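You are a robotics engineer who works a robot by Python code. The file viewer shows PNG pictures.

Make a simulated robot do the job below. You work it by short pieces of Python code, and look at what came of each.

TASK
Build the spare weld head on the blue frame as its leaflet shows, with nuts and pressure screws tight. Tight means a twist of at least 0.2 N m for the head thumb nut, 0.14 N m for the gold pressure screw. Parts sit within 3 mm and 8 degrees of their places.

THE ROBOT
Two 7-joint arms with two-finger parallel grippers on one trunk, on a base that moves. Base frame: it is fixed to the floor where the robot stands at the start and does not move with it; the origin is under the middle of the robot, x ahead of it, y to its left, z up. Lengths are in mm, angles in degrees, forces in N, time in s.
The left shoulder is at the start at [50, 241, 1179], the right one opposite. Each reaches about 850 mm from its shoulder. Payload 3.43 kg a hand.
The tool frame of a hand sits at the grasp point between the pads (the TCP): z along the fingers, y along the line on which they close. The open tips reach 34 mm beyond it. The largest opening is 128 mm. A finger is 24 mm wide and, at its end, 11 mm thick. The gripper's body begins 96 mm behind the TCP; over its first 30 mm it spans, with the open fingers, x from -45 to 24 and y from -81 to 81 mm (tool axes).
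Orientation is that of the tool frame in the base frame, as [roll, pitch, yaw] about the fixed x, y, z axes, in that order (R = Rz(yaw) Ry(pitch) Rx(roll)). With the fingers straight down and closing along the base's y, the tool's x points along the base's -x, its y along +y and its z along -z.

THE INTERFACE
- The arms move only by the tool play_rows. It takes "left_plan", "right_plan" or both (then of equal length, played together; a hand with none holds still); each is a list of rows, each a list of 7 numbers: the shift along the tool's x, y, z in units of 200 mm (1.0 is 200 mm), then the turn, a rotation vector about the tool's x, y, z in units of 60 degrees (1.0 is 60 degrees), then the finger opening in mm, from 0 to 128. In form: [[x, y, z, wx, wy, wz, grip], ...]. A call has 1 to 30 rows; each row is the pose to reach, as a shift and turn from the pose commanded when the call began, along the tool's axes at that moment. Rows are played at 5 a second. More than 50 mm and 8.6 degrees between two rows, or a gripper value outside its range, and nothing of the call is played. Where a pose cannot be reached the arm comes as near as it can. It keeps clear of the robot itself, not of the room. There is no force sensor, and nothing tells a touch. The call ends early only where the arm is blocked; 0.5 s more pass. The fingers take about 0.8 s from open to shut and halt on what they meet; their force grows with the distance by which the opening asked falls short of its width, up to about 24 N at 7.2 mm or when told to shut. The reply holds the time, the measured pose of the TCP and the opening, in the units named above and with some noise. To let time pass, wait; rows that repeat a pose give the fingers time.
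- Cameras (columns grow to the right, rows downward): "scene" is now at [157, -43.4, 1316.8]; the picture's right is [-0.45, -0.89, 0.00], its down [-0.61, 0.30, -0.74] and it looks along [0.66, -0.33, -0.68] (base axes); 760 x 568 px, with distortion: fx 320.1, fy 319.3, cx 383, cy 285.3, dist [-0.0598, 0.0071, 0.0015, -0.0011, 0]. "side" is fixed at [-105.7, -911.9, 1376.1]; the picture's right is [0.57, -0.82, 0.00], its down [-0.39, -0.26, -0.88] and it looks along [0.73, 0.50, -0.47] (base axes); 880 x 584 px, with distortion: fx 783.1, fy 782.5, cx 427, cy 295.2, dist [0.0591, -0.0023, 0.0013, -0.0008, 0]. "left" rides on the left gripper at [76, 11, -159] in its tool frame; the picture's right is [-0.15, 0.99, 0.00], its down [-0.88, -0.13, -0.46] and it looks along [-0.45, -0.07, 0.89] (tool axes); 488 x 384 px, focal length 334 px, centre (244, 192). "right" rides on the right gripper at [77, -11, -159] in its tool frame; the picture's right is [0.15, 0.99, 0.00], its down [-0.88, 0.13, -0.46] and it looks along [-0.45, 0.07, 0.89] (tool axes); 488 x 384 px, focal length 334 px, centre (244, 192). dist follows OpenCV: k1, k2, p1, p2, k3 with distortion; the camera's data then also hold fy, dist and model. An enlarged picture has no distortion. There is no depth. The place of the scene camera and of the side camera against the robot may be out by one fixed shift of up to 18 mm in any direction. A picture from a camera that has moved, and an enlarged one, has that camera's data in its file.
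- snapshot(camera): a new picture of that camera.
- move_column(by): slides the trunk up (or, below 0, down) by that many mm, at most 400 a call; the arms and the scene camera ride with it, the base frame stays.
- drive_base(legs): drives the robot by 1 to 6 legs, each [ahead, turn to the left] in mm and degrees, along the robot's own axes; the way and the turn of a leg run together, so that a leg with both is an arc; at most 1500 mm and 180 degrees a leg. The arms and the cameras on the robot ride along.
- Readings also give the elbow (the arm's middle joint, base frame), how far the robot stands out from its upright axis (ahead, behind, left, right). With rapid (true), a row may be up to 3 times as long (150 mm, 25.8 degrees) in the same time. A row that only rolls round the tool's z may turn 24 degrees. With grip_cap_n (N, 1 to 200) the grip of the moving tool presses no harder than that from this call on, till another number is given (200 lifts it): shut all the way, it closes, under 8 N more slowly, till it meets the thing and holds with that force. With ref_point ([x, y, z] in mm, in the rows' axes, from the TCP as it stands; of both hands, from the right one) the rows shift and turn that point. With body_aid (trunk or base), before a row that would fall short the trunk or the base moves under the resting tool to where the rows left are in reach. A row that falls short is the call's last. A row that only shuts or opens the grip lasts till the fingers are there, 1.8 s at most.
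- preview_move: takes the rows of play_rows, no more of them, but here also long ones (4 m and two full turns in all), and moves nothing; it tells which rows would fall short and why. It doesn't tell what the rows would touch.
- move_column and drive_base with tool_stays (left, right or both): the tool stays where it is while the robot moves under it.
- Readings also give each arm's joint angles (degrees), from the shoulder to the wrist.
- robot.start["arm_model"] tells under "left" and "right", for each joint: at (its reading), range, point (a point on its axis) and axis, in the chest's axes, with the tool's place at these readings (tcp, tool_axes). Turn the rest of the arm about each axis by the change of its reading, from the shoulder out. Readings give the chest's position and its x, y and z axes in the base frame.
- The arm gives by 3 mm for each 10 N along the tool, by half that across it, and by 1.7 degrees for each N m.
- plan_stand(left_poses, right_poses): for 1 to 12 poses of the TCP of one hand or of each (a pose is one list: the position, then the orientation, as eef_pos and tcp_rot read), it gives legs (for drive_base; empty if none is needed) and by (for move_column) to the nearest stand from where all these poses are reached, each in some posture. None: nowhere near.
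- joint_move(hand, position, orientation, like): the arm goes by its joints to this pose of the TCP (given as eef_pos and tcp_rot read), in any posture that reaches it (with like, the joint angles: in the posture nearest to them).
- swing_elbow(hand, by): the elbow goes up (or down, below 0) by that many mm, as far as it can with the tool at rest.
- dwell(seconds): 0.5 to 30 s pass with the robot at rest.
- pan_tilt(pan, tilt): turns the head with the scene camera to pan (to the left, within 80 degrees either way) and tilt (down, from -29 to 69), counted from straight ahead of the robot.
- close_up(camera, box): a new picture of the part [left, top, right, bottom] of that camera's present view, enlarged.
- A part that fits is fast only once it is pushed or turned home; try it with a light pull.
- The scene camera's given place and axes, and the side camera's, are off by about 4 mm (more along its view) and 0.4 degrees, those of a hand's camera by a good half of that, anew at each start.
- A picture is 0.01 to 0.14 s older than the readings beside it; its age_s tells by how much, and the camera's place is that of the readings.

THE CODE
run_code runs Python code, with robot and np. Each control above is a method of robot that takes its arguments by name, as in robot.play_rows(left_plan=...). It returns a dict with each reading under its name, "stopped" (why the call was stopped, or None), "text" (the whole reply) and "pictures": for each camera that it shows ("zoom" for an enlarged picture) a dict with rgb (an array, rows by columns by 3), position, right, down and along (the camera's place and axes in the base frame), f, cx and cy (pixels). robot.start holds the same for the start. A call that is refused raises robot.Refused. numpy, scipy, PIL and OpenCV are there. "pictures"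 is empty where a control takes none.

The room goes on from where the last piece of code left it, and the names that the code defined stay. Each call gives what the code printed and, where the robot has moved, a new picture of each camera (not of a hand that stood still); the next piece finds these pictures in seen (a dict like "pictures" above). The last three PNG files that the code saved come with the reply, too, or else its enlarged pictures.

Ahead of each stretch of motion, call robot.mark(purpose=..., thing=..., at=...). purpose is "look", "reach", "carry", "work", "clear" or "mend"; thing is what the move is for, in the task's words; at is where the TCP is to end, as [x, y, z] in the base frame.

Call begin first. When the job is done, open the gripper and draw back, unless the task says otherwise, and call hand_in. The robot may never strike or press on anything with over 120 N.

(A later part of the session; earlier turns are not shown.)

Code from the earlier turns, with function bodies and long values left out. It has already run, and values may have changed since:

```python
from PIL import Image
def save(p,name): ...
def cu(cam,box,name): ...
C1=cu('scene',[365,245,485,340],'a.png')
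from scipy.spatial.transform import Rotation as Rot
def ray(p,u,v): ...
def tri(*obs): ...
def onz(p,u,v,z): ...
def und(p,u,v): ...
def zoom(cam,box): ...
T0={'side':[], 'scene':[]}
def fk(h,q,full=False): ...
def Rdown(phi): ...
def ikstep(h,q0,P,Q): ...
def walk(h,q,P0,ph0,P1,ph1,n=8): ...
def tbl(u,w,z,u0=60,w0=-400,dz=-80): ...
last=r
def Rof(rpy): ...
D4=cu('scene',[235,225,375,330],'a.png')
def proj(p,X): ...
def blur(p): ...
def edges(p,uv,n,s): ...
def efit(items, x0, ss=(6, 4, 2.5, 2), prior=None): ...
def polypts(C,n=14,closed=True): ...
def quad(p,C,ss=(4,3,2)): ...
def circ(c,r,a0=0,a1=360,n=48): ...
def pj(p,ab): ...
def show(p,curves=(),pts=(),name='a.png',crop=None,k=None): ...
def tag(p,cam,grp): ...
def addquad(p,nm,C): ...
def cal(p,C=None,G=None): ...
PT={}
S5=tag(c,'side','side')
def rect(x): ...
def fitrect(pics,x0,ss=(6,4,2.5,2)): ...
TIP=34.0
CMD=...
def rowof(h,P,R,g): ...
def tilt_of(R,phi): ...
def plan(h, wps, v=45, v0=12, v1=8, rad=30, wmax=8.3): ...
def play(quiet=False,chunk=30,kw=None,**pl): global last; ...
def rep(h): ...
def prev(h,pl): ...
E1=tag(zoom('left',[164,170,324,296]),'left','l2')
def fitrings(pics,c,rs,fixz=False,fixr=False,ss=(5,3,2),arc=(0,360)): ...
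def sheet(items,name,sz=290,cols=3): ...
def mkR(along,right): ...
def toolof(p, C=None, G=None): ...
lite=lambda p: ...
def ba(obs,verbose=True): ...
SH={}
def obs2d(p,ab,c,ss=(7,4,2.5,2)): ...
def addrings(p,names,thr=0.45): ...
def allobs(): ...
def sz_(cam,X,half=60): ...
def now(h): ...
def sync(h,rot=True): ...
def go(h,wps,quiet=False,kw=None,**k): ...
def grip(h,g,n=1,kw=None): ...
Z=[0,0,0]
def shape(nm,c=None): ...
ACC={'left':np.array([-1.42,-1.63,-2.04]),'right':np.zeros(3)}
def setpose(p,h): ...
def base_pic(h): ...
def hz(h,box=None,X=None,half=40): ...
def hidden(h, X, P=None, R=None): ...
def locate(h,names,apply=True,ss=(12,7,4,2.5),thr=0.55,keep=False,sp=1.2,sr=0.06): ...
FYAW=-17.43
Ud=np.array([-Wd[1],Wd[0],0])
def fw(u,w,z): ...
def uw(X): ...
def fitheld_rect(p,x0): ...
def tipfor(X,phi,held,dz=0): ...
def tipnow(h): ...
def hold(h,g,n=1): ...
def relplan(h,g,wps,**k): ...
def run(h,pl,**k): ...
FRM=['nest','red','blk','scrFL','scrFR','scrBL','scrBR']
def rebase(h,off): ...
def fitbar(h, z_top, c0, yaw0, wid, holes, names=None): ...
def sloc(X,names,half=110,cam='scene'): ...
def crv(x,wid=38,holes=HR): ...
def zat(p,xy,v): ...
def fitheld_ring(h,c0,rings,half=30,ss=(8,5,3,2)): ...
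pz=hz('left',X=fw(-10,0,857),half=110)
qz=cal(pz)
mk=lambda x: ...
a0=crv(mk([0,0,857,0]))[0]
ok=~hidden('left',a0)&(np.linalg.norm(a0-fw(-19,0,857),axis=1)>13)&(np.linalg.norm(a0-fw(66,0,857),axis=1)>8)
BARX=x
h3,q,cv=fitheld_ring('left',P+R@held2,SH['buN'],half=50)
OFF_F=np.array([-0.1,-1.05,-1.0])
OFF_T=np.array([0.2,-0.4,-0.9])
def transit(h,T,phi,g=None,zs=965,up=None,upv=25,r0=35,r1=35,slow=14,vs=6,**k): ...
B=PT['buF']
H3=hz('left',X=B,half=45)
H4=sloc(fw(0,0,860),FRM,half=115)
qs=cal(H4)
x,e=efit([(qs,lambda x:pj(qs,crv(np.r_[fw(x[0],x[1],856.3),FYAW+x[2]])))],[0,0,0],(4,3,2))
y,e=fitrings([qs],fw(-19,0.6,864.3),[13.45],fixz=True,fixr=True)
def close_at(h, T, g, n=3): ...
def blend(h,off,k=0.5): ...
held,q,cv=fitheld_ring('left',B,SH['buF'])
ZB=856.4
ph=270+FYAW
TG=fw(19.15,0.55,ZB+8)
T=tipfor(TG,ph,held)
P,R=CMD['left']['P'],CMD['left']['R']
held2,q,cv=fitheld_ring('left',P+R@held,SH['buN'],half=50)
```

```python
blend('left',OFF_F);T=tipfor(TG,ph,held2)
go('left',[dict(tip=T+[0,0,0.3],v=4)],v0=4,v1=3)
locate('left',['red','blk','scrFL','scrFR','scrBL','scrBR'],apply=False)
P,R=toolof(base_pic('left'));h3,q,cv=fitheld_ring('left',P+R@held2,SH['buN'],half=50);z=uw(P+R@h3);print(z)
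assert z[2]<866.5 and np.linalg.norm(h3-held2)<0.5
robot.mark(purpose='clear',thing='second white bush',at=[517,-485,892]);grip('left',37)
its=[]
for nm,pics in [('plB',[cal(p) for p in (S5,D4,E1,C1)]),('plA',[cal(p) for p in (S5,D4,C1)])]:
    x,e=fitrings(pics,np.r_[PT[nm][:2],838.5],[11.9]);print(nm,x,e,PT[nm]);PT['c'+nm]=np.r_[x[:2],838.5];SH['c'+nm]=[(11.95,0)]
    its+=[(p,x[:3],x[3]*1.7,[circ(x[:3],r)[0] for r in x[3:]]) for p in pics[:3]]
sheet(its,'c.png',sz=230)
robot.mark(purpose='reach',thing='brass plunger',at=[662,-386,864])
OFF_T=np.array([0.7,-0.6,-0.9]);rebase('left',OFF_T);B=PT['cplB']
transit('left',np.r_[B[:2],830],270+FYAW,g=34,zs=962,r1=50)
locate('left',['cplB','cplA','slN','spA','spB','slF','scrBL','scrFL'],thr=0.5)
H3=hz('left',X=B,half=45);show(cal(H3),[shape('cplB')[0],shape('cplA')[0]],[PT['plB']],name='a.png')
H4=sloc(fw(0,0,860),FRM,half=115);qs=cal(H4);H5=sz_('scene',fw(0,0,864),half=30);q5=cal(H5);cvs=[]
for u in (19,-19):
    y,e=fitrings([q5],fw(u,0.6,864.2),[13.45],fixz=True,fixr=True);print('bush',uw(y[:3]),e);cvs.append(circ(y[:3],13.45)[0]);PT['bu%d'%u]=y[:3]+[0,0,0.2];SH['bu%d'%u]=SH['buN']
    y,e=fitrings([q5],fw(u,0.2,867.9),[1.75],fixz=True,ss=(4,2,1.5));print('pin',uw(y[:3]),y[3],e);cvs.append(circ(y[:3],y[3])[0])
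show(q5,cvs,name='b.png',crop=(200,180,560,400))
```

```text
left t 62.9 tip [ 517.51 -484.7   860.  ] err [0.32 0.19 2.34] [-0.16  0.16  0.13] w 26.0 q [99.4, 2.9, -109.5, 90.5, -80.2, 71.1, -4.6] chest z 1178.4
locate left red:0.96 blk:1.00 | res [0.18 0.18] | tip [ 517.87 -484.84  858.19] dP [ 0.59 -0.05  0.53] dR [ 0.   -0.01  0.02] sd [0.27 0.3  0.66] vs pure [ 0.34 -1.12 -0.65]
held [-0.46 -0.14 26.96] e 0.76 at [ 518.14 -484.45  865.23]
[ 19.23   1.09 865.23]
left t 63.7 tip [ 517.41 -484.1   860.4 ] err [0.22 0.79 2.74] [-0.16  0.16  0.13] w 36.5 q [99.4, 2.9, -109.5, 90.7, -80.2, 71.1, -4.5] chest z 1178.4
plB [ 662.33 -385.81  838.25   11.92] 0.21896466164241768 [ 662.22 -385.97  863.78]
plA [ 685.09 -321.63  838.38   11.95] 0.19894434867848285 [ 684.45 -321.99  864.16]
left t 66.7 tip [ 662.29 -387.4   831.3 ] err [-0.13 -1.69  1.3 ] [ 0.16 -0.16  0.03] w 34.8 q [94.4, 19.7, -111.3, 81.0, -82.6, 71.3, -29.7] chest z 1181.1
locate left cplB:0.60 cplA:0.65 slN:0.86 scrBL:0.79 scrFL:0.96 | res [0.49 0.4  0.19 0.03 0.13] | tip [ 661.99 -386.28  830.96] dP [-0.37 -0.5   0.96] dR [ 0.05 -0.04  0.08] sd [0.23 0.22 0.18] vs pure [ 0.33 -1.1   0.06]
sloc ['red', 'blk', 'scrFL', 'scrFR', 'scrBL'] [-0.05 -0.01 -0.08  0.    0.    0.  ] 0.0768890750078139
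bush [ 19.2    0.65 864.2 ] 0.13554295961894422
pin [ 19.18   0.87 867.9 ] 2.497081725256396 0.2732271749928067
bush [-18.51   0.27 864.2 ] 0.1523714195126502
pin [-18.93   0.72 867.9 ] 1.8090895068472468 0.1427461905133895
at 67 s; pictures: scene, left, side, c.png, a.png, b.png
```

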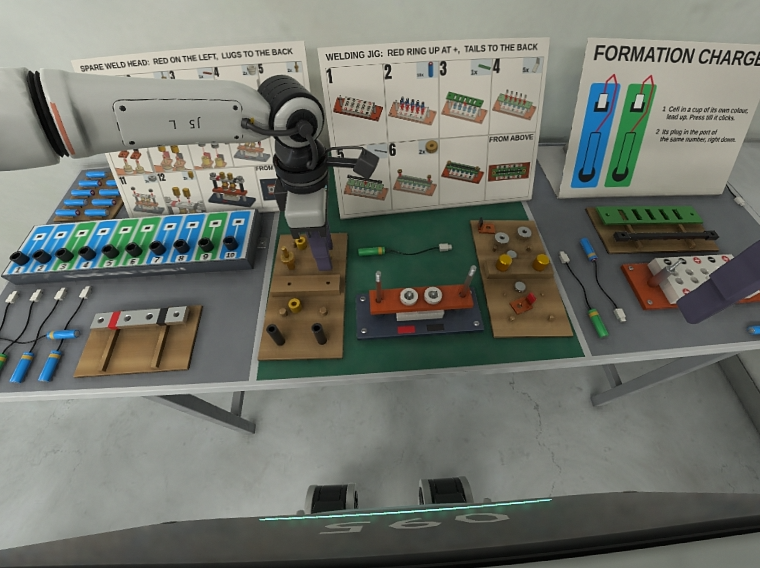

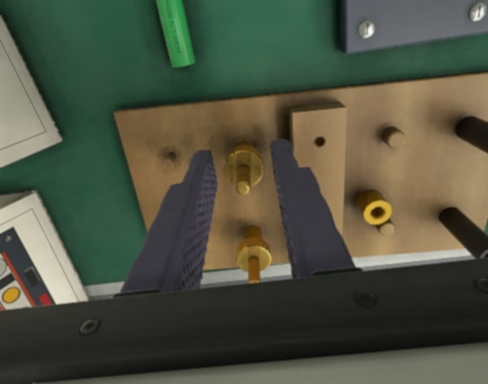

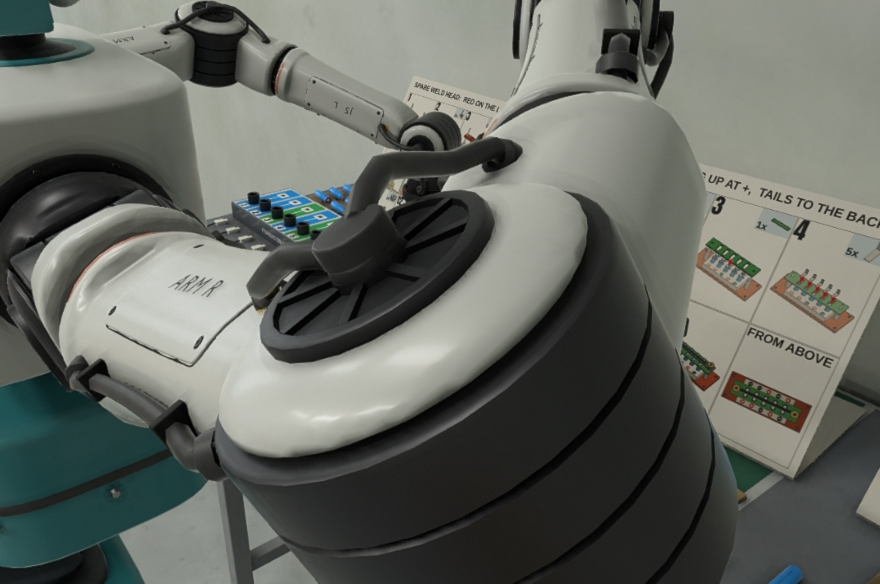

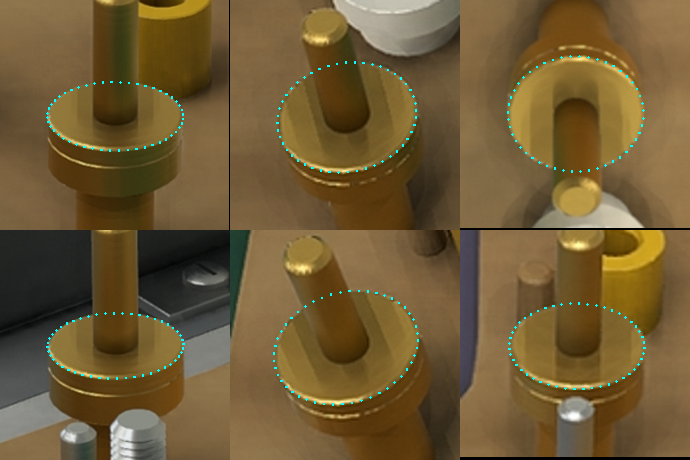

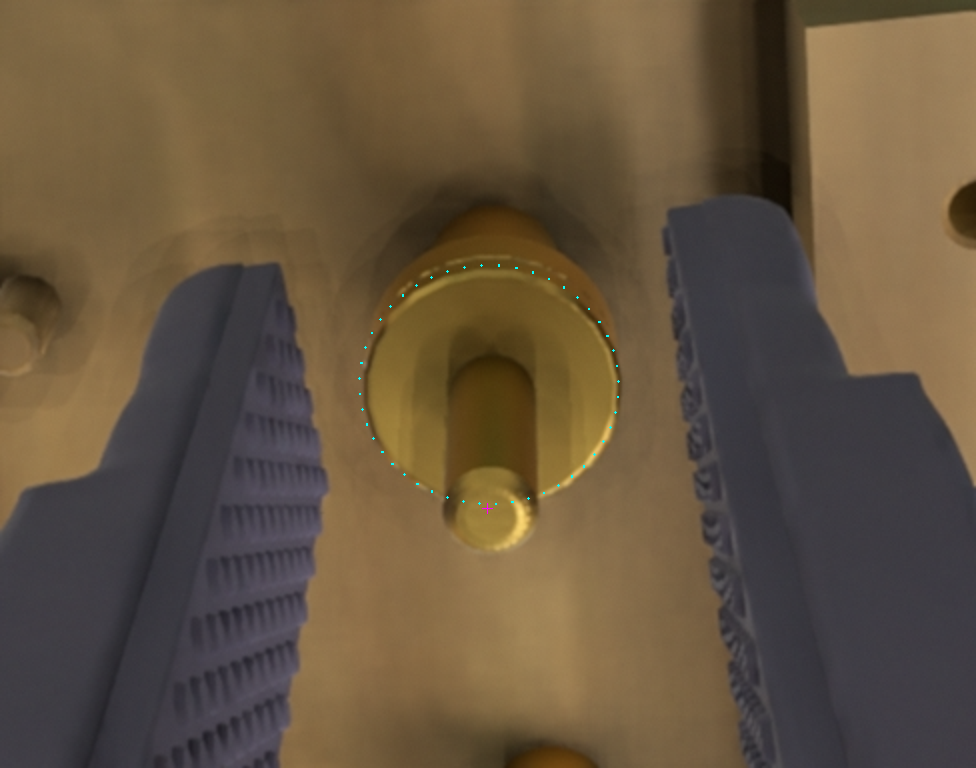

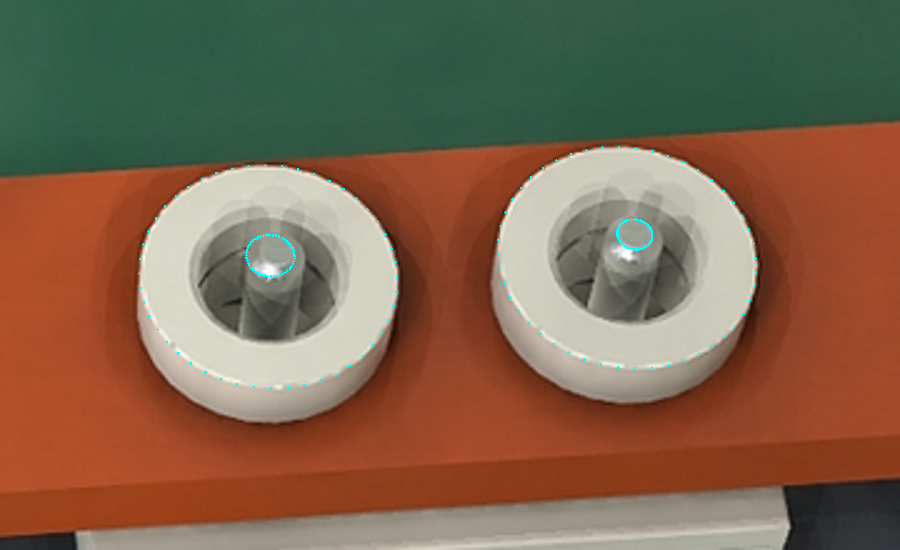

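```python
def arcs(q,c,spec,tilt=(0,0),n=30):
    # spec: (r,dz,'near'|'far'|'all',half angle); c = point on the axis
    az=np.degrees(np.arctan2(*(np.array(q['position'])-c)[[1,0]]));A=[];B=[]
    Rt=Rot.from_rotvec(np.radians([tilt[0],tilt[1],0])).as_matrix()
    for r,dz,k,ha in spec:
        a0=az if k!='far' else az+180
        a,b=circ([0,0,dz],r,a0-ha,a0+ha,n);A.append(a@Rt.T+c);B.append(b@Rt.T+c)
    return np.concatenate(A),np.concatenate(B)
def fitrev(h,c0,spec,half=32,ss=(7,4,2.5,2),st=2.0,extra=()):
    p=hz(h,X=c0,half=half);q=cal(p);P,R=toolof(p);ya=R[:2,1]
    f=lambda x,qq=q,sp=spec:arcs(qq,np.r_[x[:2],c0[2]],sp,ya*x[2])
    x0=np.r_[c0[:2],0];ok=~hidden(h,f(x0)[0])
    its=[(q,lambda x:(proj(q,f(x)[0][ok]),proj(q,f(x)[1][ok])))]
    x,e=efit(its,x0,ss,prior=lambda x:np.array([x[2]/st]))
    c=np.r_[x[:2],c0[2]];held=R.T@(c-P);print('held',held,'tilt',round(x[2],2),'e',round(e,2),'uw',uw(c))
    return held,q,f(x)[0][ok],x[2]
PLG=[(11.95,0,'far',75),(11.95,-9.4,'near',60),(6.6,-33,'near',45),(3.9,24.5,'far',90)]
grip('left',15)
locate('left',['cplA','slN','scrBL','scrFL'],apply=False)
held,q,cv,tl=fitrev('left',B,PLG);assert 21<last['left_gripper_width']<25
show(q,[cv],name='b.png')
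robot.mark(purpose='carry',thing='brass plunger',at=[506,-520,900])
rebase('left',OFF_F);ph=270+FYAW;TG=fw(-18.7,0.5,864.4+9.5);T=tipfor(TG,ph,held)
transit('left',T+[0,0,31],ph,zs=978,up=26,upv=14)
locate('left',['red','blk','scrFL','scrFR','scrBL','scrBR','bu19'])
P,R=CMD['left']['P'],CMD['left']['R'];held2,q,cv,tl=fitrev('left',P+R@held,PLG,half=40)
show(q,[cv,shape('bu-19')[0]],name='a.png')
```

```text
left t 67.5 tip [ 662.25 -387.62  831.2 ] err [ 0.14 -1.39  0.24] [ 0.13 -0.25  0.03] w 23.5 q [94.4, 19.7, -111.3, 81.0, -82.6, 71.3, -29.7] chest z 1181.1
locate left cplA:0.62 slN:0.95 scrBL:0.81 scrFL:0.91 | res [0.18 0.06 0.09 0.17] | tip [ 661.75 -386.48  830.87] dP [-0.25 -0.18 -0.09] dR [ 0.02 -0.06  0.11] sd [0.24 0.22 0.18] vs pure [ 0.08 -1.28 -0.03]
held [-1.22 -0.13 26.37] tilt -0.09 e 0.58 uw [156.93 108.89 838.5 ]
left t 70.5 tip [ 506.55 -520.32  898.8 ] err [0.68 1.18 1.53] [ 0.13 -0.25  0.03] w 23.5 q [102.7, -3.3, -106.3, 84.0, -75.1, 74.9, -5.6] chest z 1178.4
locate left blk:1.00 scrFR:1.00 scrBL:1.00 scrBR:0.94 bu19:0.58 | res [0.27 0.05 0.26 0.02 0.25] | tip [ 505.8  -520.39  897.23] dP [ 0.04  1.16 -0.04] dR [ 0.04 -0.06  0.09] sd [0.27 0.27 0.24] vs pure [-0.06  0.11 -1.04]
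held [-1.22 -0.07 26.37] tilt 0.56 e 0.54 uw [-17.55   0.16 904.86]
at 71 s; pictures: scene, left, side, b.png, a.png
```

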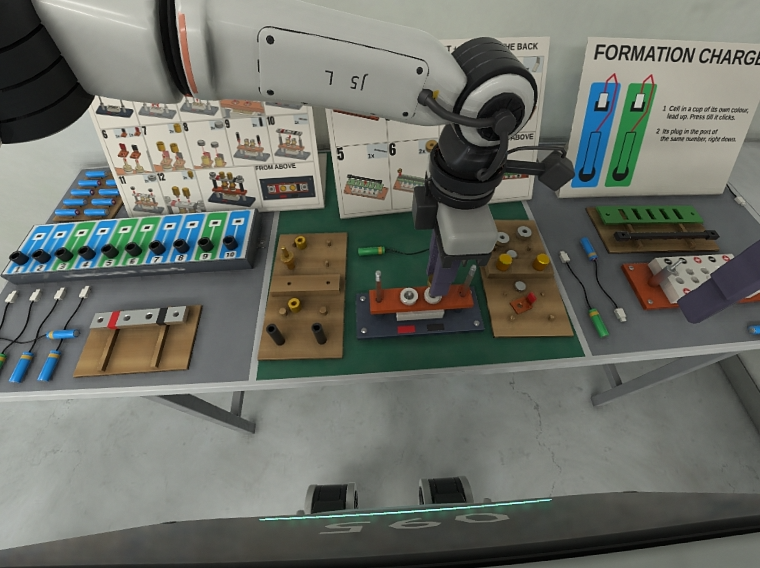

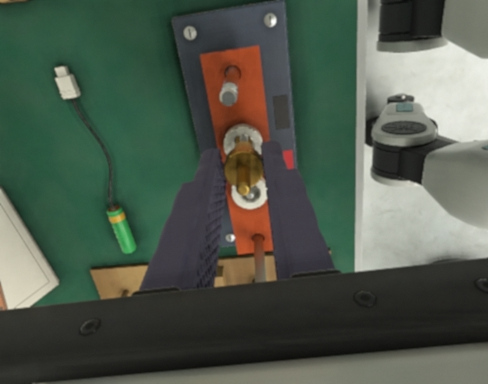

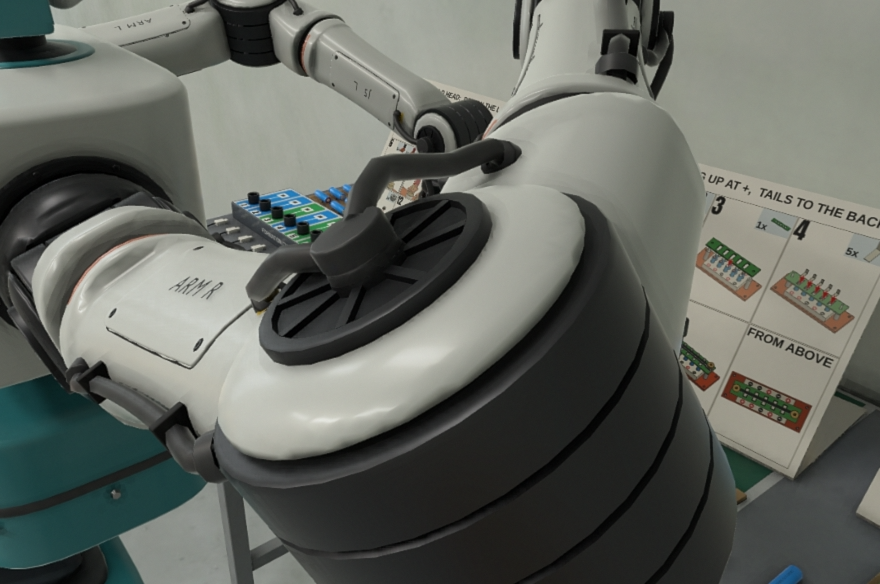

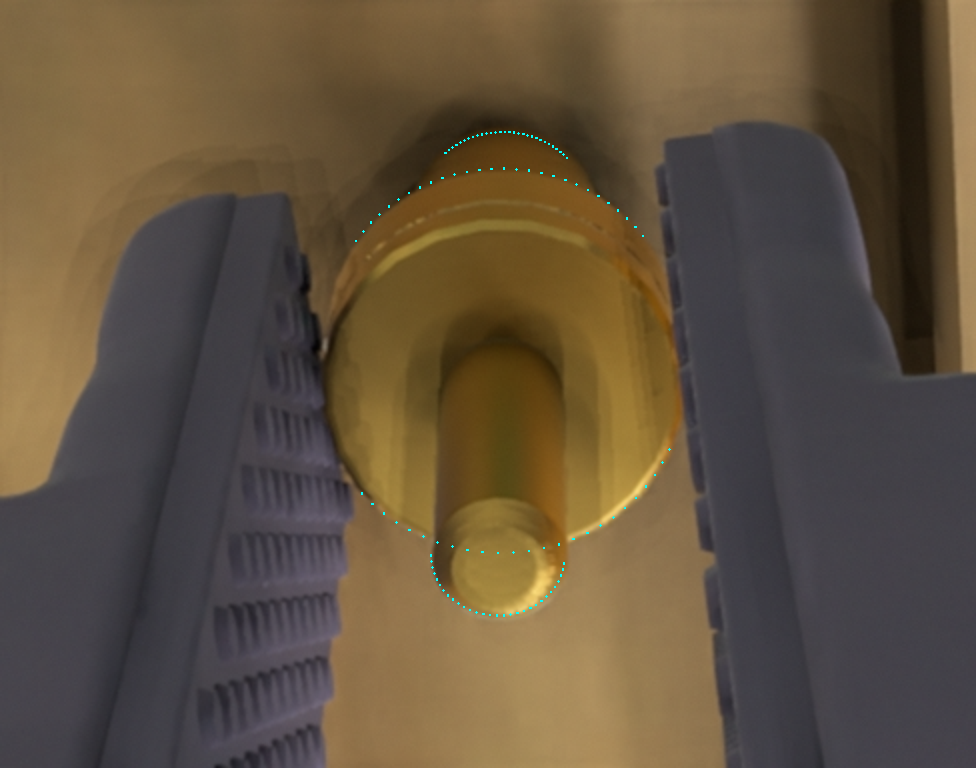

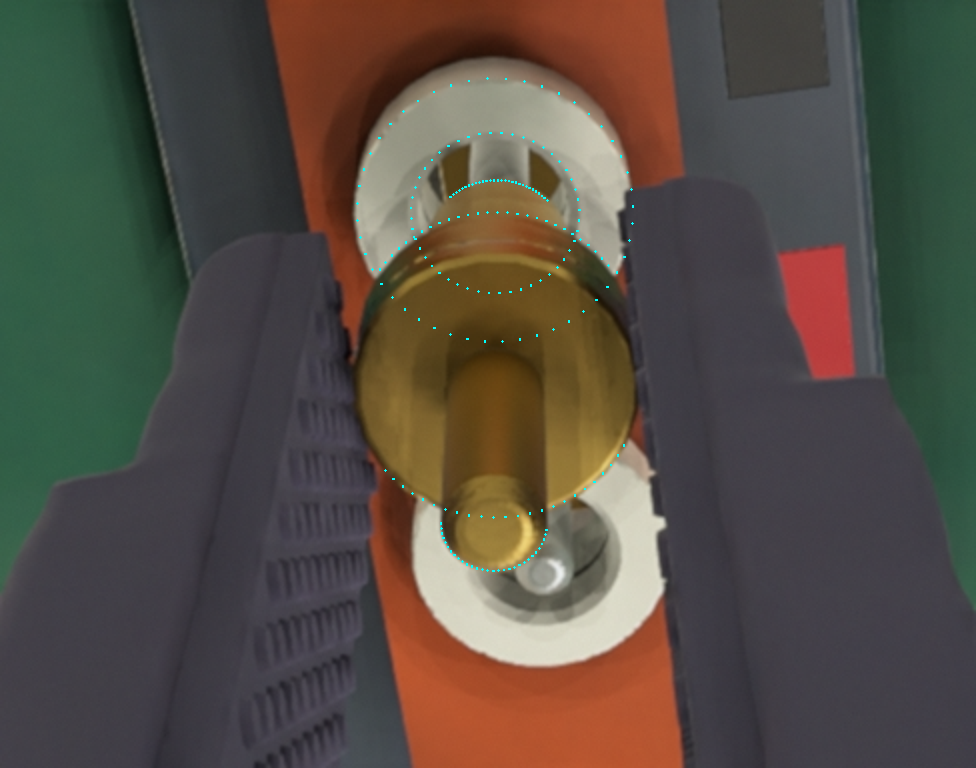

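```python
blend('left',OFF_F,0.4);T=tipfor(TG+Ud*0.15,ph,held2)
go('left',[dict(tip=T+[0,0,28.5],v=2.5,r=0.5),dict(tip=T+[0,0,18],v=3.5,r=1),dict(tip=T+[0,0,0.3],v=6)],v0=3,v1=3)
locate('left',['red','blk','scrFL','scrFR','scrBL','scrBR','bu19'],apply=False)
P,R=toolof(base_pic('left'));h3,q,cv,tl=fitrev('left',P+R@held2,PLG,half=40)
show(q,[cv,shape('bu-19')[0]],name='a.png')
```

```text
left t 72.4 tip [ 505.67 -522.06  870.4 ] err [-0.22 -0.65  3.83] [ 0.07 -0.13  0.03] w 23.5 q [99.8, -4.3, -108.6, 83.1, -77.5, 72.4, -5.1] chest z 1178.4
locate left blk:1.00 scrFR:1.00 scrBL:0.88 scrBR:0.98 bu19:0.75 | res [0.25 0.06 0.33 0.02 0.2 ] | tip [ 505.27 -522.2   867.4 ] dP [-0.59 -0.76  0.83] dR [ 0.02 -0.05  0.1 ] sd [0.24 0.24 0.22] vs pure [-0.66 -1.11 -0.19]
held [-1.17 -0.18 26.37] tilt -1.47 e 0.66 uw [-19.47   0.29 875.03]
at 72 s; pictures: scene, left, side, a.png
```

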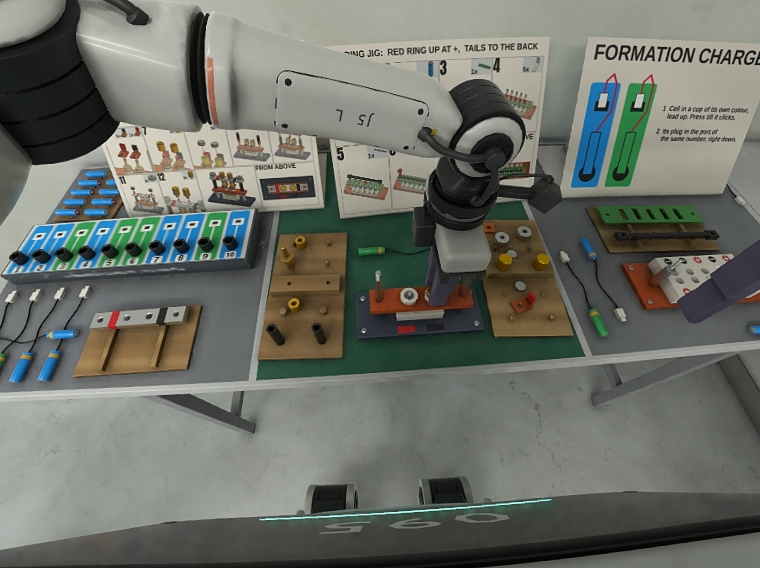

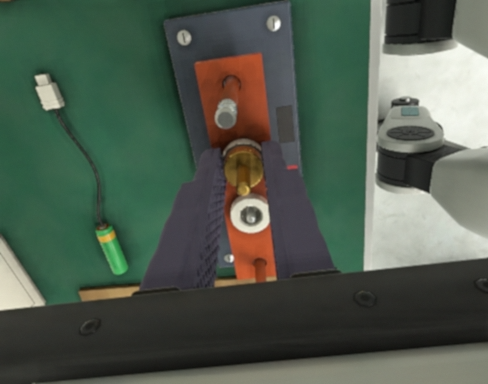

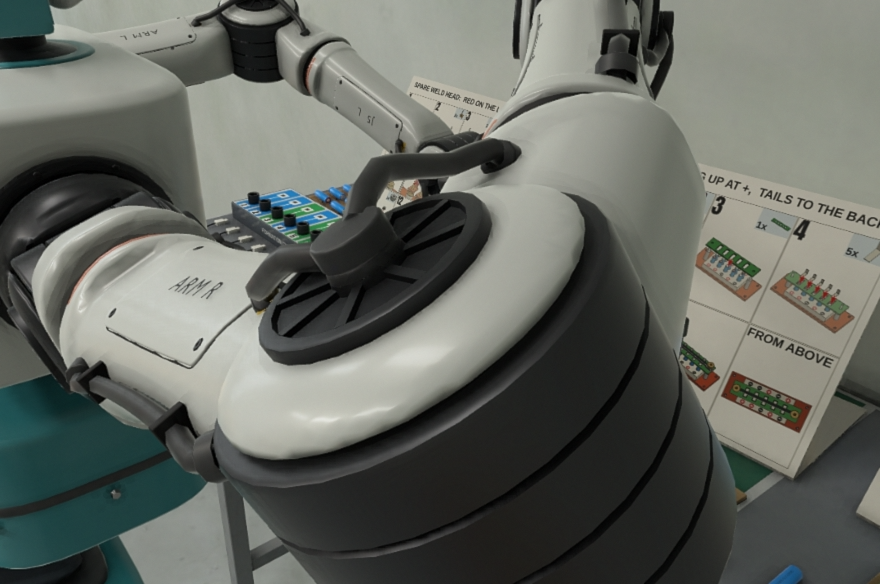

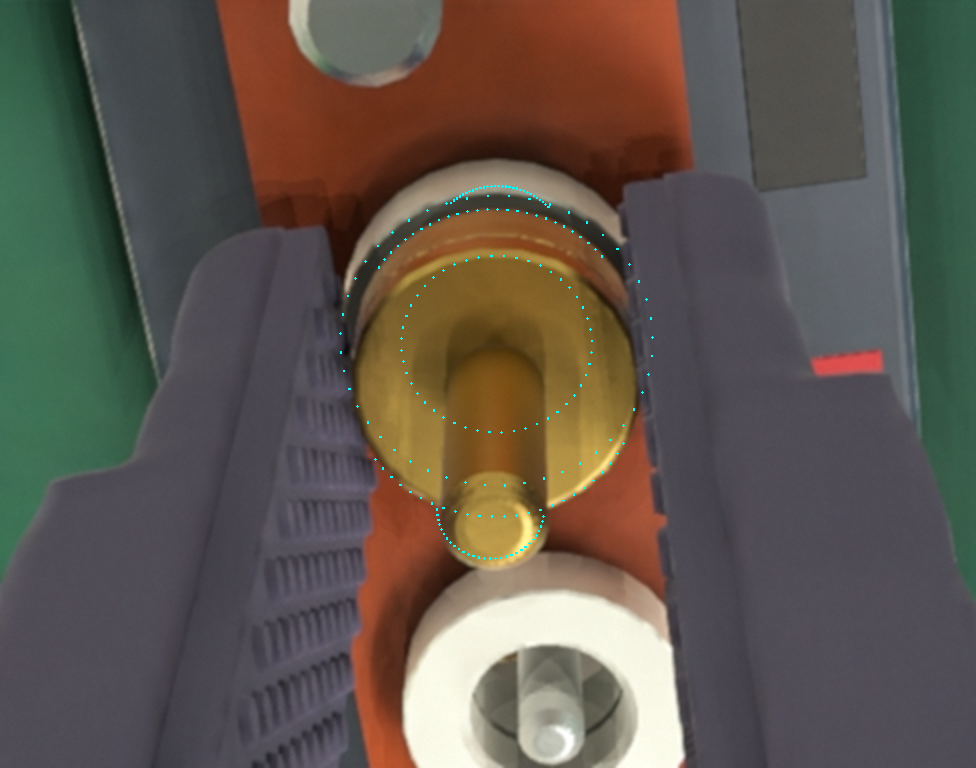

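```python
robot.mark(purpose='clear',thing='brass plunger',at=[505,-522,901]);grip('left',34)
robot.mark(purpose='reach',thing='second brass plunger',at=[685,-322,864])
OFF_T=np.array([0.4,-0.8,-0.4]);rebase('left',OFF_T);B=PT['cplA']
transit('left',np.r_[B[:2],830.3],270+FYAW,g=34,zs=962,r1=50)
locate('left',['cplA','slN','spA','spB','slF','scrBL','scrFL'],thr=0.5)
held,q,cv,tl=fitrev('left',B,PLG);show(q,[cv],name='b.png')
H4=sloc(fw(0,0,860),FRM,half=115);H5=sz_('scene',fw(0,0,870),half=30);q5=cal(H5)
show(q5,[circ(fw(-18.7,.4,873.9),11.95)[0],circ(fw(-18.7,.4,899.3),3)[0],shape('bu19')[0]],name='c.png',crop=(180,120,580,420))
assert abs(held[1])<1.3 and abs(held[0])<3
grip('left',15)
locate('left',['slN','slF','spA','spB'],apply=False)
held,q,cv,tl=fitrev('left',B,PLG);assert 21<last['left_gripper_width']<25
robot.mark(purpose='carry',thing='second brass plunger',at=[517,-484,900])
OFF_F=np.array([-0.15,-0.95,-0.7]);rebase('left',OFF_F);ph=270+FYAW;TG=fw(19.2,0.7,864.4+9.5);T=tipfor(TG,ph,held)
transit('left',T+[0,0,31],ph,zs=978,up=26,upv=14)
locate('left',['red','blk','scrFL','scrFR','scrBL','scrBR'])
P,R=CMD['left']['P'],CMD['left']['R'];held2,q,cv,tl=fitrev('left',P+R@held,PLG,half=40)
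show(q,[cv,shape('bu19')[0]],name='a.png')
```

```text
left t 73.1 tip [ 505.67 -522.06  870.2 ] err [-0.22 -0.65  3.63] [ 0.07 -0.13  0.03] w 34.4 q [99.8, -4.3, -108.6, 83.1, -77.5, 72.4, -5.1] chest z 1178.4
left t 76.4 tip [ 685.22 -321.43  830.7 ] err [0.11 0.33 0.4 ] [-0.22 -0.04 -0.07] w 34.4 q [95.5, 30.1, -112.4, 85.7, -83.4, 70.7, -35.6] chest z 1177.0
locate left cplA:0.71 slN:0.91 slF:0.94 | res [0.1  0.39 0.07] | tip [ 684.94 -320.69  829.25] dP [-0.16  0.95 -1.05] dR [-0.01 -0.03  0.07] sd [0.23 0.22 0.22] vs pure [ 0.24  0.15 -1.45]
held [ 0.82 -0.34 24.75] tilt 0.2 e 0.39 uw [224.6  111.52 838.5 ]
sloc ['red', 'blk', 'scrFL', 'scrFR', 'scrBL'] [-0.02  0.03 -0.11  0.    0.    0.  ] 0.10757814223448861
left t 77.1 tip [ 685.06 -321.51  830.7 ] err [ 0.17 -0.71  1.45] [-0.19  0.06 -0.07] w 23.3 q [95.5, 30.1, -112.3, 85.7, -83.4, 70.8, -35.6] chest z 1177.0
locate left slN:0.97 slF:0.97 | res [0.16 0.17] | tip [ 684.87 -321.13  829.28] dP [-0.07 -0.44  0.03] dR [-0.01 -0.02  0.07] sd [0.25 0.23 0.23] vs pure [ 0.17 -0.29 -1.42]
held [ 0.61 -0.04 24.78] tilt 0.2 e 0.37 uw [224.37 111.28 838.5 ]
left t 80.2 tip [ 518.78 -483.86  896.3 ] err [ 0.89 -0.04  0.62] [-0.1   0.03 -0.07] w 23.3 q [103.9, 3.8, -107.7, 91.6, -76.0, 73.2, -5.5] chest z 1179.3
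locate left red:1.00 blk:1.00 | res [0.11 0.1 ] | tip [ 518.26 -483.49  895.6 ] dP [ 0.35  0.27 -0.09] dR [ 0.   -0.    0.02] sd [0.3  0.32 0.72] vs pure [ 0.2  -0.68 -0.79]
held [ 0.65 -0.05 24.78] tilt 0.49 e 0.3 uw [ 19.53   0.96 904.81]
at 80 s; pictures: scene, left, side, b.png, c.png, a.png
```

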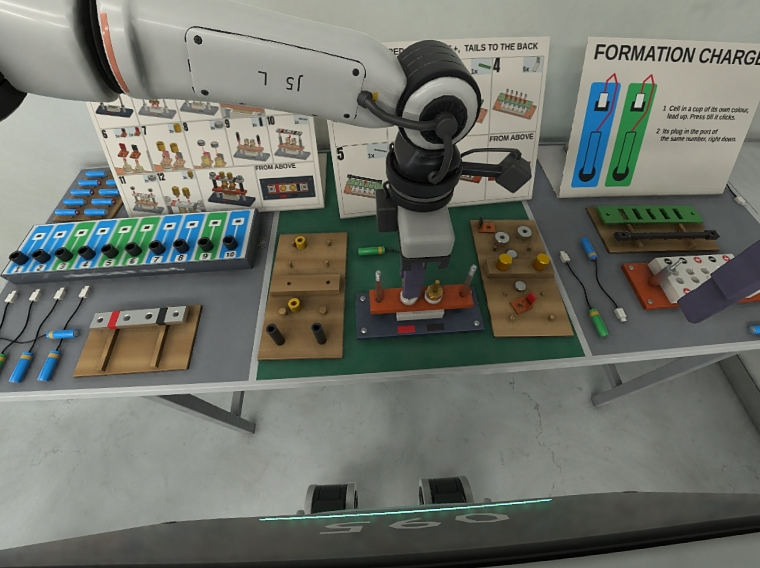

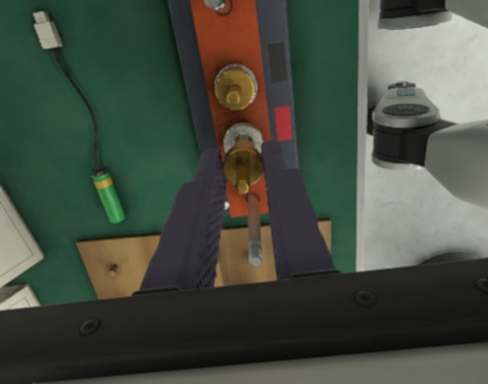

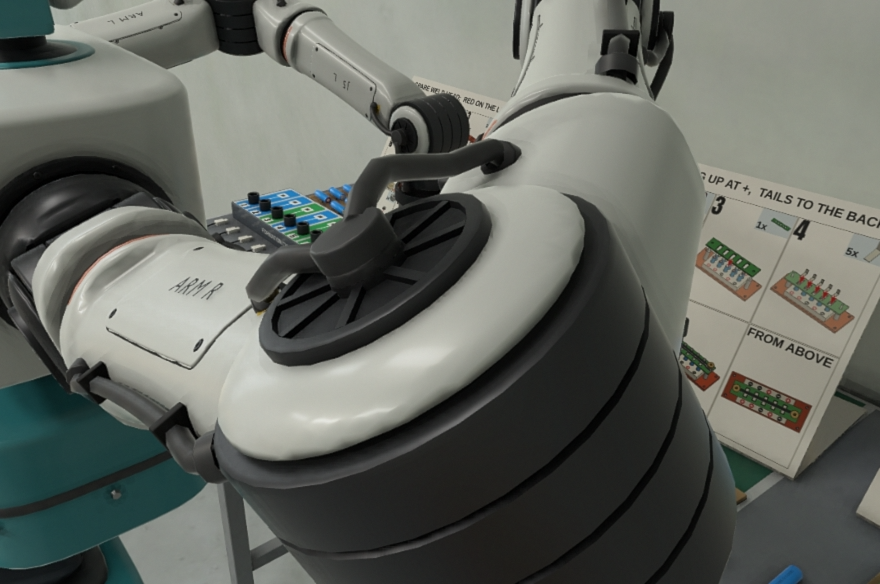

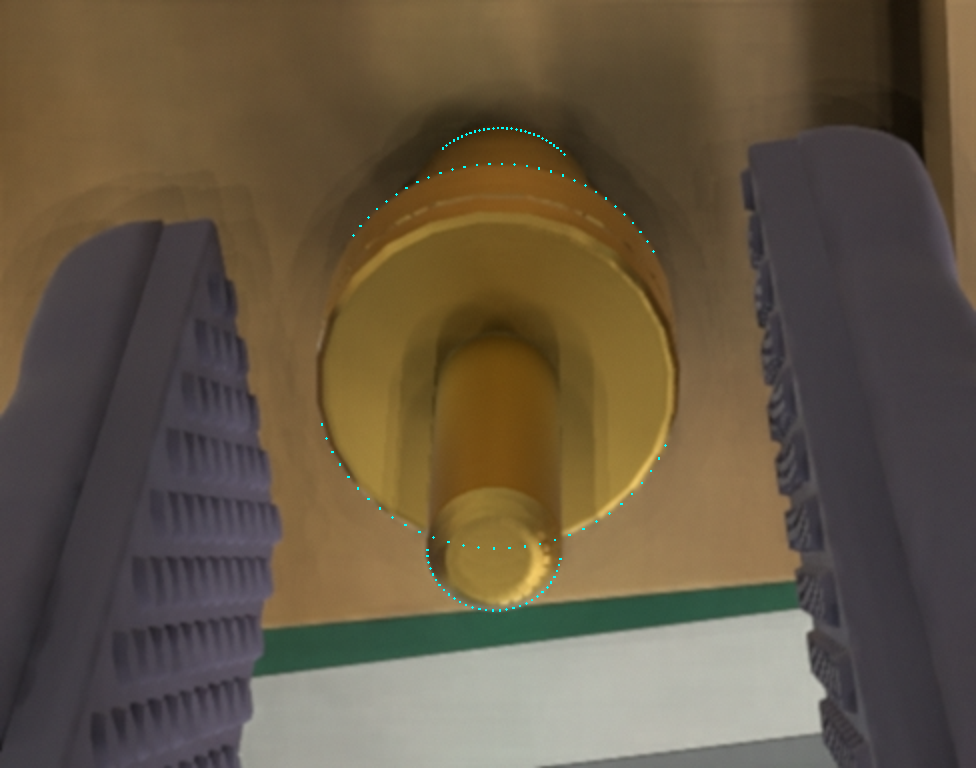

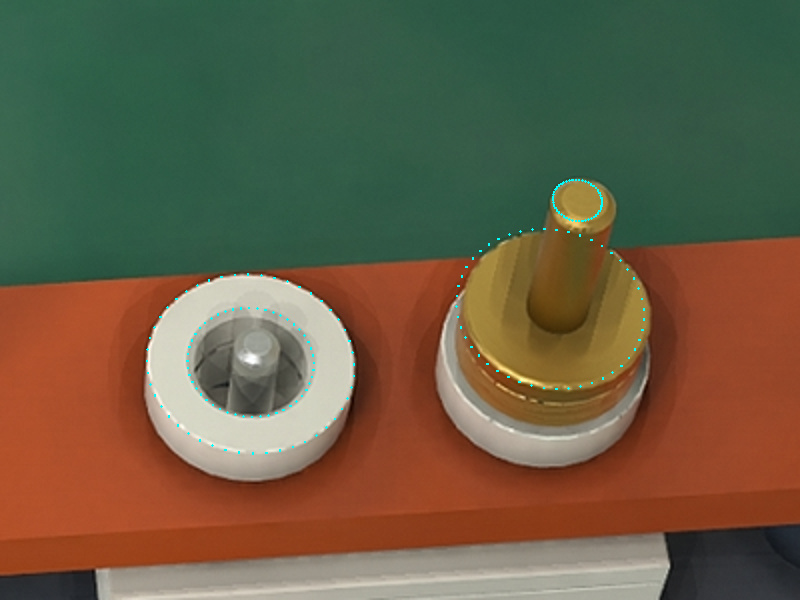

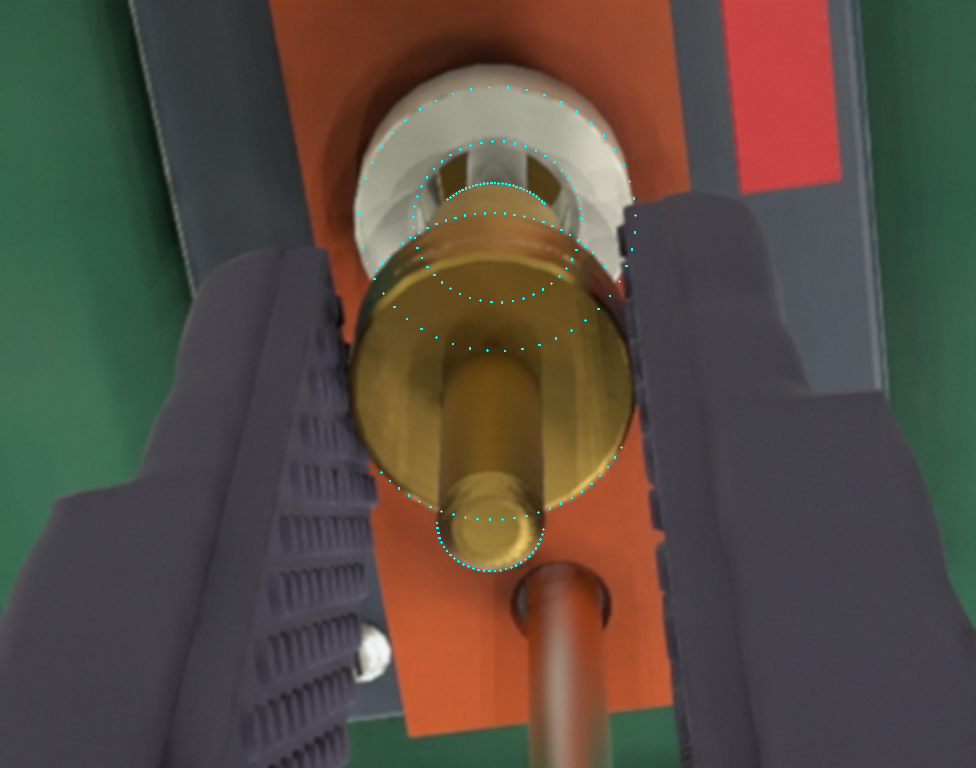

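```python
blend('left',OFF_F,0.4);T=tipfor(TG,ph,held2)
go('left',[dict(tip=T+[0,0,28.5],v=2.5,r=0.5),dict(tip=T+[0,0,18],v=3.5,r=1),dict(tip=T+[0,0,0.5],v=6)],v0=3,v1=3)
locate('left',['red','blk','scrFL','scrFR','scrBL','scrBR'],apply=False)
PLG2=[PLG[0],PLG[1],PLG[3]]
P,R=toolof(base_pic('left'));h3,q,cv,tl=fitrev('left',P+R@held2,PLG2,half=40)
def best(X,pics):
    o=[]
    for p in pics:
        q=cal(p);uv=proj(q,X);H,W=p['rgb'].shape[:2];o.append((min(uv[0],W-uv[0],uv[1],H-uv[1]),q))
    return max(o,key=lambda t:t[0])[1]
LS={n_:best(PT[n_]+[0,0,10],T0['side']) for n_ in ('lugR','lugK')}
LC={n_:cal(sz_('scene',PT[n_],half=30)) for n_ in ('lugR','lugK')}
im=Image.new('RGB',(1200,1200));CR={}
for i,n_ in enumerate(('lugR','lugK')):
    for j,(p,hw) in enumerate(((LS[n_],150),(LC[n_],100))):
        uv=proj(p,PT[n_]+[0,0,8]).round().astype(int);box=(uv[0]-hw,uv[1]-hw,uv[0]+hw,uv[1]+hw);CR[n_,j]=(p,box,300/hw)
        im.paste(show(p,name=None,crop=box,k=300/hw),(600*j,600*i))
im.save('a.png')
```

```text
left t 82.0 tip [ 518.22 -483.93  866.5 ] err [ 0.29 -0.08  1.32] [-0.22 -0.04 -0.07] w 23.3 q [101.0, 2.8, -110.0, 90.9, -78.8, 70.6, -4.9] chest z 1179.3
locate left red:1.00 blk:1.00 | res [0.11 0.11] | tip [ 517.95 -484.78  865.12] dP [ 0.04 -1.05 -0.07] dR [-0.01 -0.    0.02] sd [0.27 0.3  0.67] vs pure [ 0.1  -1.84 -0.82]
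held [ 0.62 -0.06 24.78] tilt 0.33 e 0.18 uw [ 18.24   1.06 874.33]
at 82 s; pictures: scene, left, side, a.png
```

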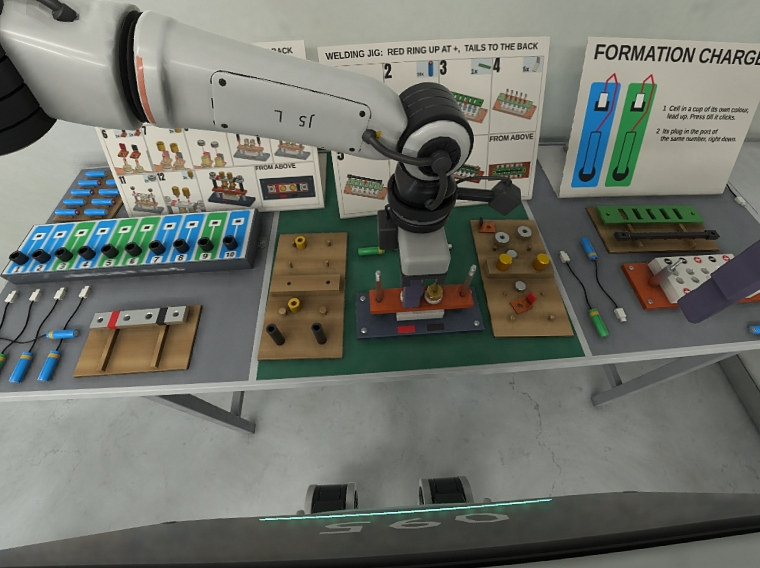

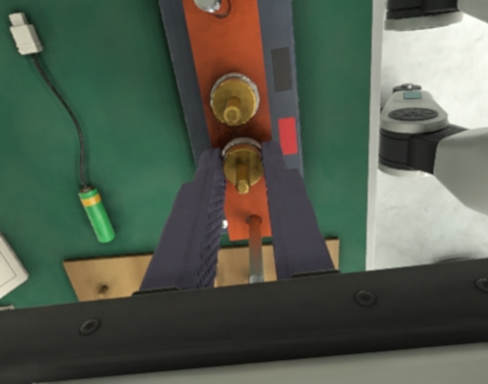

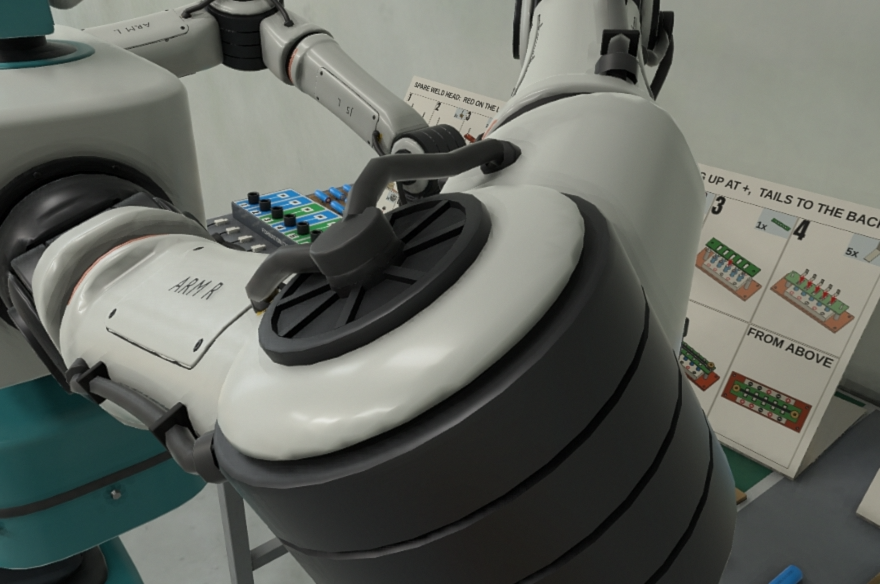

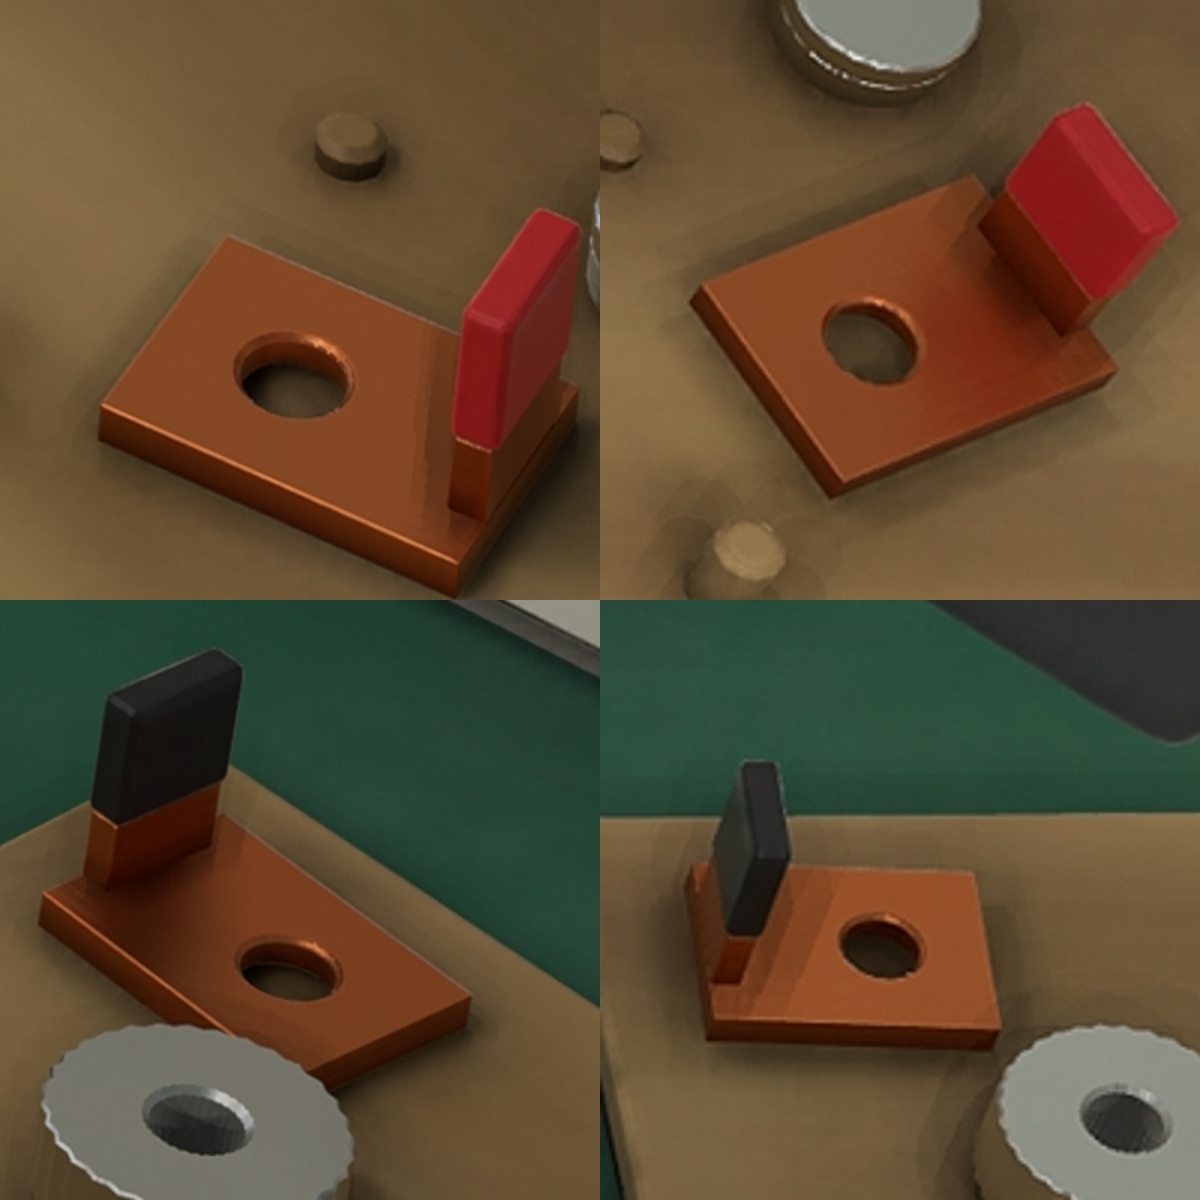

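```python
def mo(n_,j,u,v):
    p,box,k=CR[n_,j];i=0 if n_=='lugR' else 1
    return (p,(u-600*j+.5)/k-.5+box[0],(v-600*i+.5)/k-.5+box[1])
def t2(n_,a,b): return tri(mo(n_,0,*a),mo(n_,1,*b))
LG={}
for n_,d in {'lugR':dict(f1=[(100,406),(842,482)],f2=[(228,236),(702,287)],b1=[(461,564),(1117,368)],fb=[(99,440),(833,497)],tb=[(449,508),(1064,337)],tt1=[(503,325),(1178,222)],tt2=[(543,209),(1068,108)],sl=[(456,436),(1092,298)]),
 'lugK':dict(f1=[(472,995),(974,872)],b2=[(42,892),(712,1018)],tb=[(107,886),(740,984)],tt1=[(221,649),(744,763)],tt2=[(135,711),(788,855)])}.items():
    LG[n_]={k:t2(n_,*v)[0] for k,v in d.items()}
    for k,v in d.items(): print(n_,k,*t2(n_,*v))
g=LG['lugR'];ax=g['b1']-g['f1'];yR=np.degrees(np.arctan2(ax[1],ax[0]));print('R yaw',yR,np.linalg.norm(ax),np.linalg.norm(g['f1']-g['f2']))
def loc(X,c,yaw):
    w=np.array([np.cos(np.radians(yaw)),np.sin(np.radians(yaw)),0]);u=np.array([-w[1],w[0],0]);d=X-c;return np.array([d@w,d@u,d[2]])
for k,v in g.items(): print(k,loc(v,PT['lugR'],yR))
g=LG['lugK'];yK=np.degrees(np.arctan2(*(g['b2']-g['f1'])[[1,0]]))-np.degrees(np.arctan2(22,30));print('K yaw',yK)
for k,v in g.items(): print(k,loc(v,PT['lugK'],yK))
for n_ in ('lugR','lugK','cap1','cap2','nut1','nut2','screw1','screw2'): print(n_,uw(PT[n_]))
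```

```text
lugR f1 [ 445.13 -659.2   807.59] [0.1, 0.1]
lugR f2 [ 468.85 -658.79  807.66] [0.1, 0.1]
lugR b1 [ 445.98 -691.78  807.55] [0.0, 0.0]
lugR fb [ 445.01 -659.5   804.14] [0.2, 0.2]
lugR tb [ 450.56 -688.49  808.19] [0.1, 0.1]
lugR tt1 [ 450.41 -691.35  829.81] [0.0, 0.0]
lugR tt2 [ 464.47 -688.49  830.24] [0.4, 0.4]
lugR sl [ 450.78 -688.33  815.88] [0.1, 0.1]
lugK f1 [ 639.05 -731.1   808.3 ] [0.2, 0.2]
lugK b2 [ 630.92 -691.52  808.02] [0.1, 0.1]
lugK tb [ 633.82 -696.66  808.96] [0.1, 0.1]
lugK tt1 [ 648.34 -699.75  829.51] [0.1, 0.1]
lugK tt2 [ 633.89 -696.69  829.92] [0.0, 0.0]
R yaw -88.5148282800502 32.59791084633254 23.72526842753098
f1 [-11.95 -11.89  -0.27]
f2 [-11.74  11.84  -0.2 ]
b1 [ 20.65 -11.89  -0.31]
fb [-11.64 -12.02  -3.72]
tb [17.47 -7.22  0.33]
tt1 [20.33 -7.44 21.95]
tt2 [17.83  6.69 22.38]
sl [17.33 -6.99  8.02]
K yaw 65.34977555133992
f1 [-11.97 -12.06   0.3 ]
b2 [20.61 11.83  0.02]
tb [17.14  7.05  0.97]
tt1 [20.39 -7.43 21.51]
tt2 [17.14  6.98 21.92]
lugR [-176.82   -1.1   807.86]
lugK [-166.49  179.87  808.  ]
cap1 [-188.26   36.55  811.35]
cap2 [-193.08  107.65  811.49]
nut1 [-182.07  144.09  817.82]
nut2 [-231.48  156.68  817.77]
screw1 [-161.66   74.81  842.53]
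screw2 [-229.71   70.74  842.47]
at 82 s; pictures: none, as the robot has not moved
```

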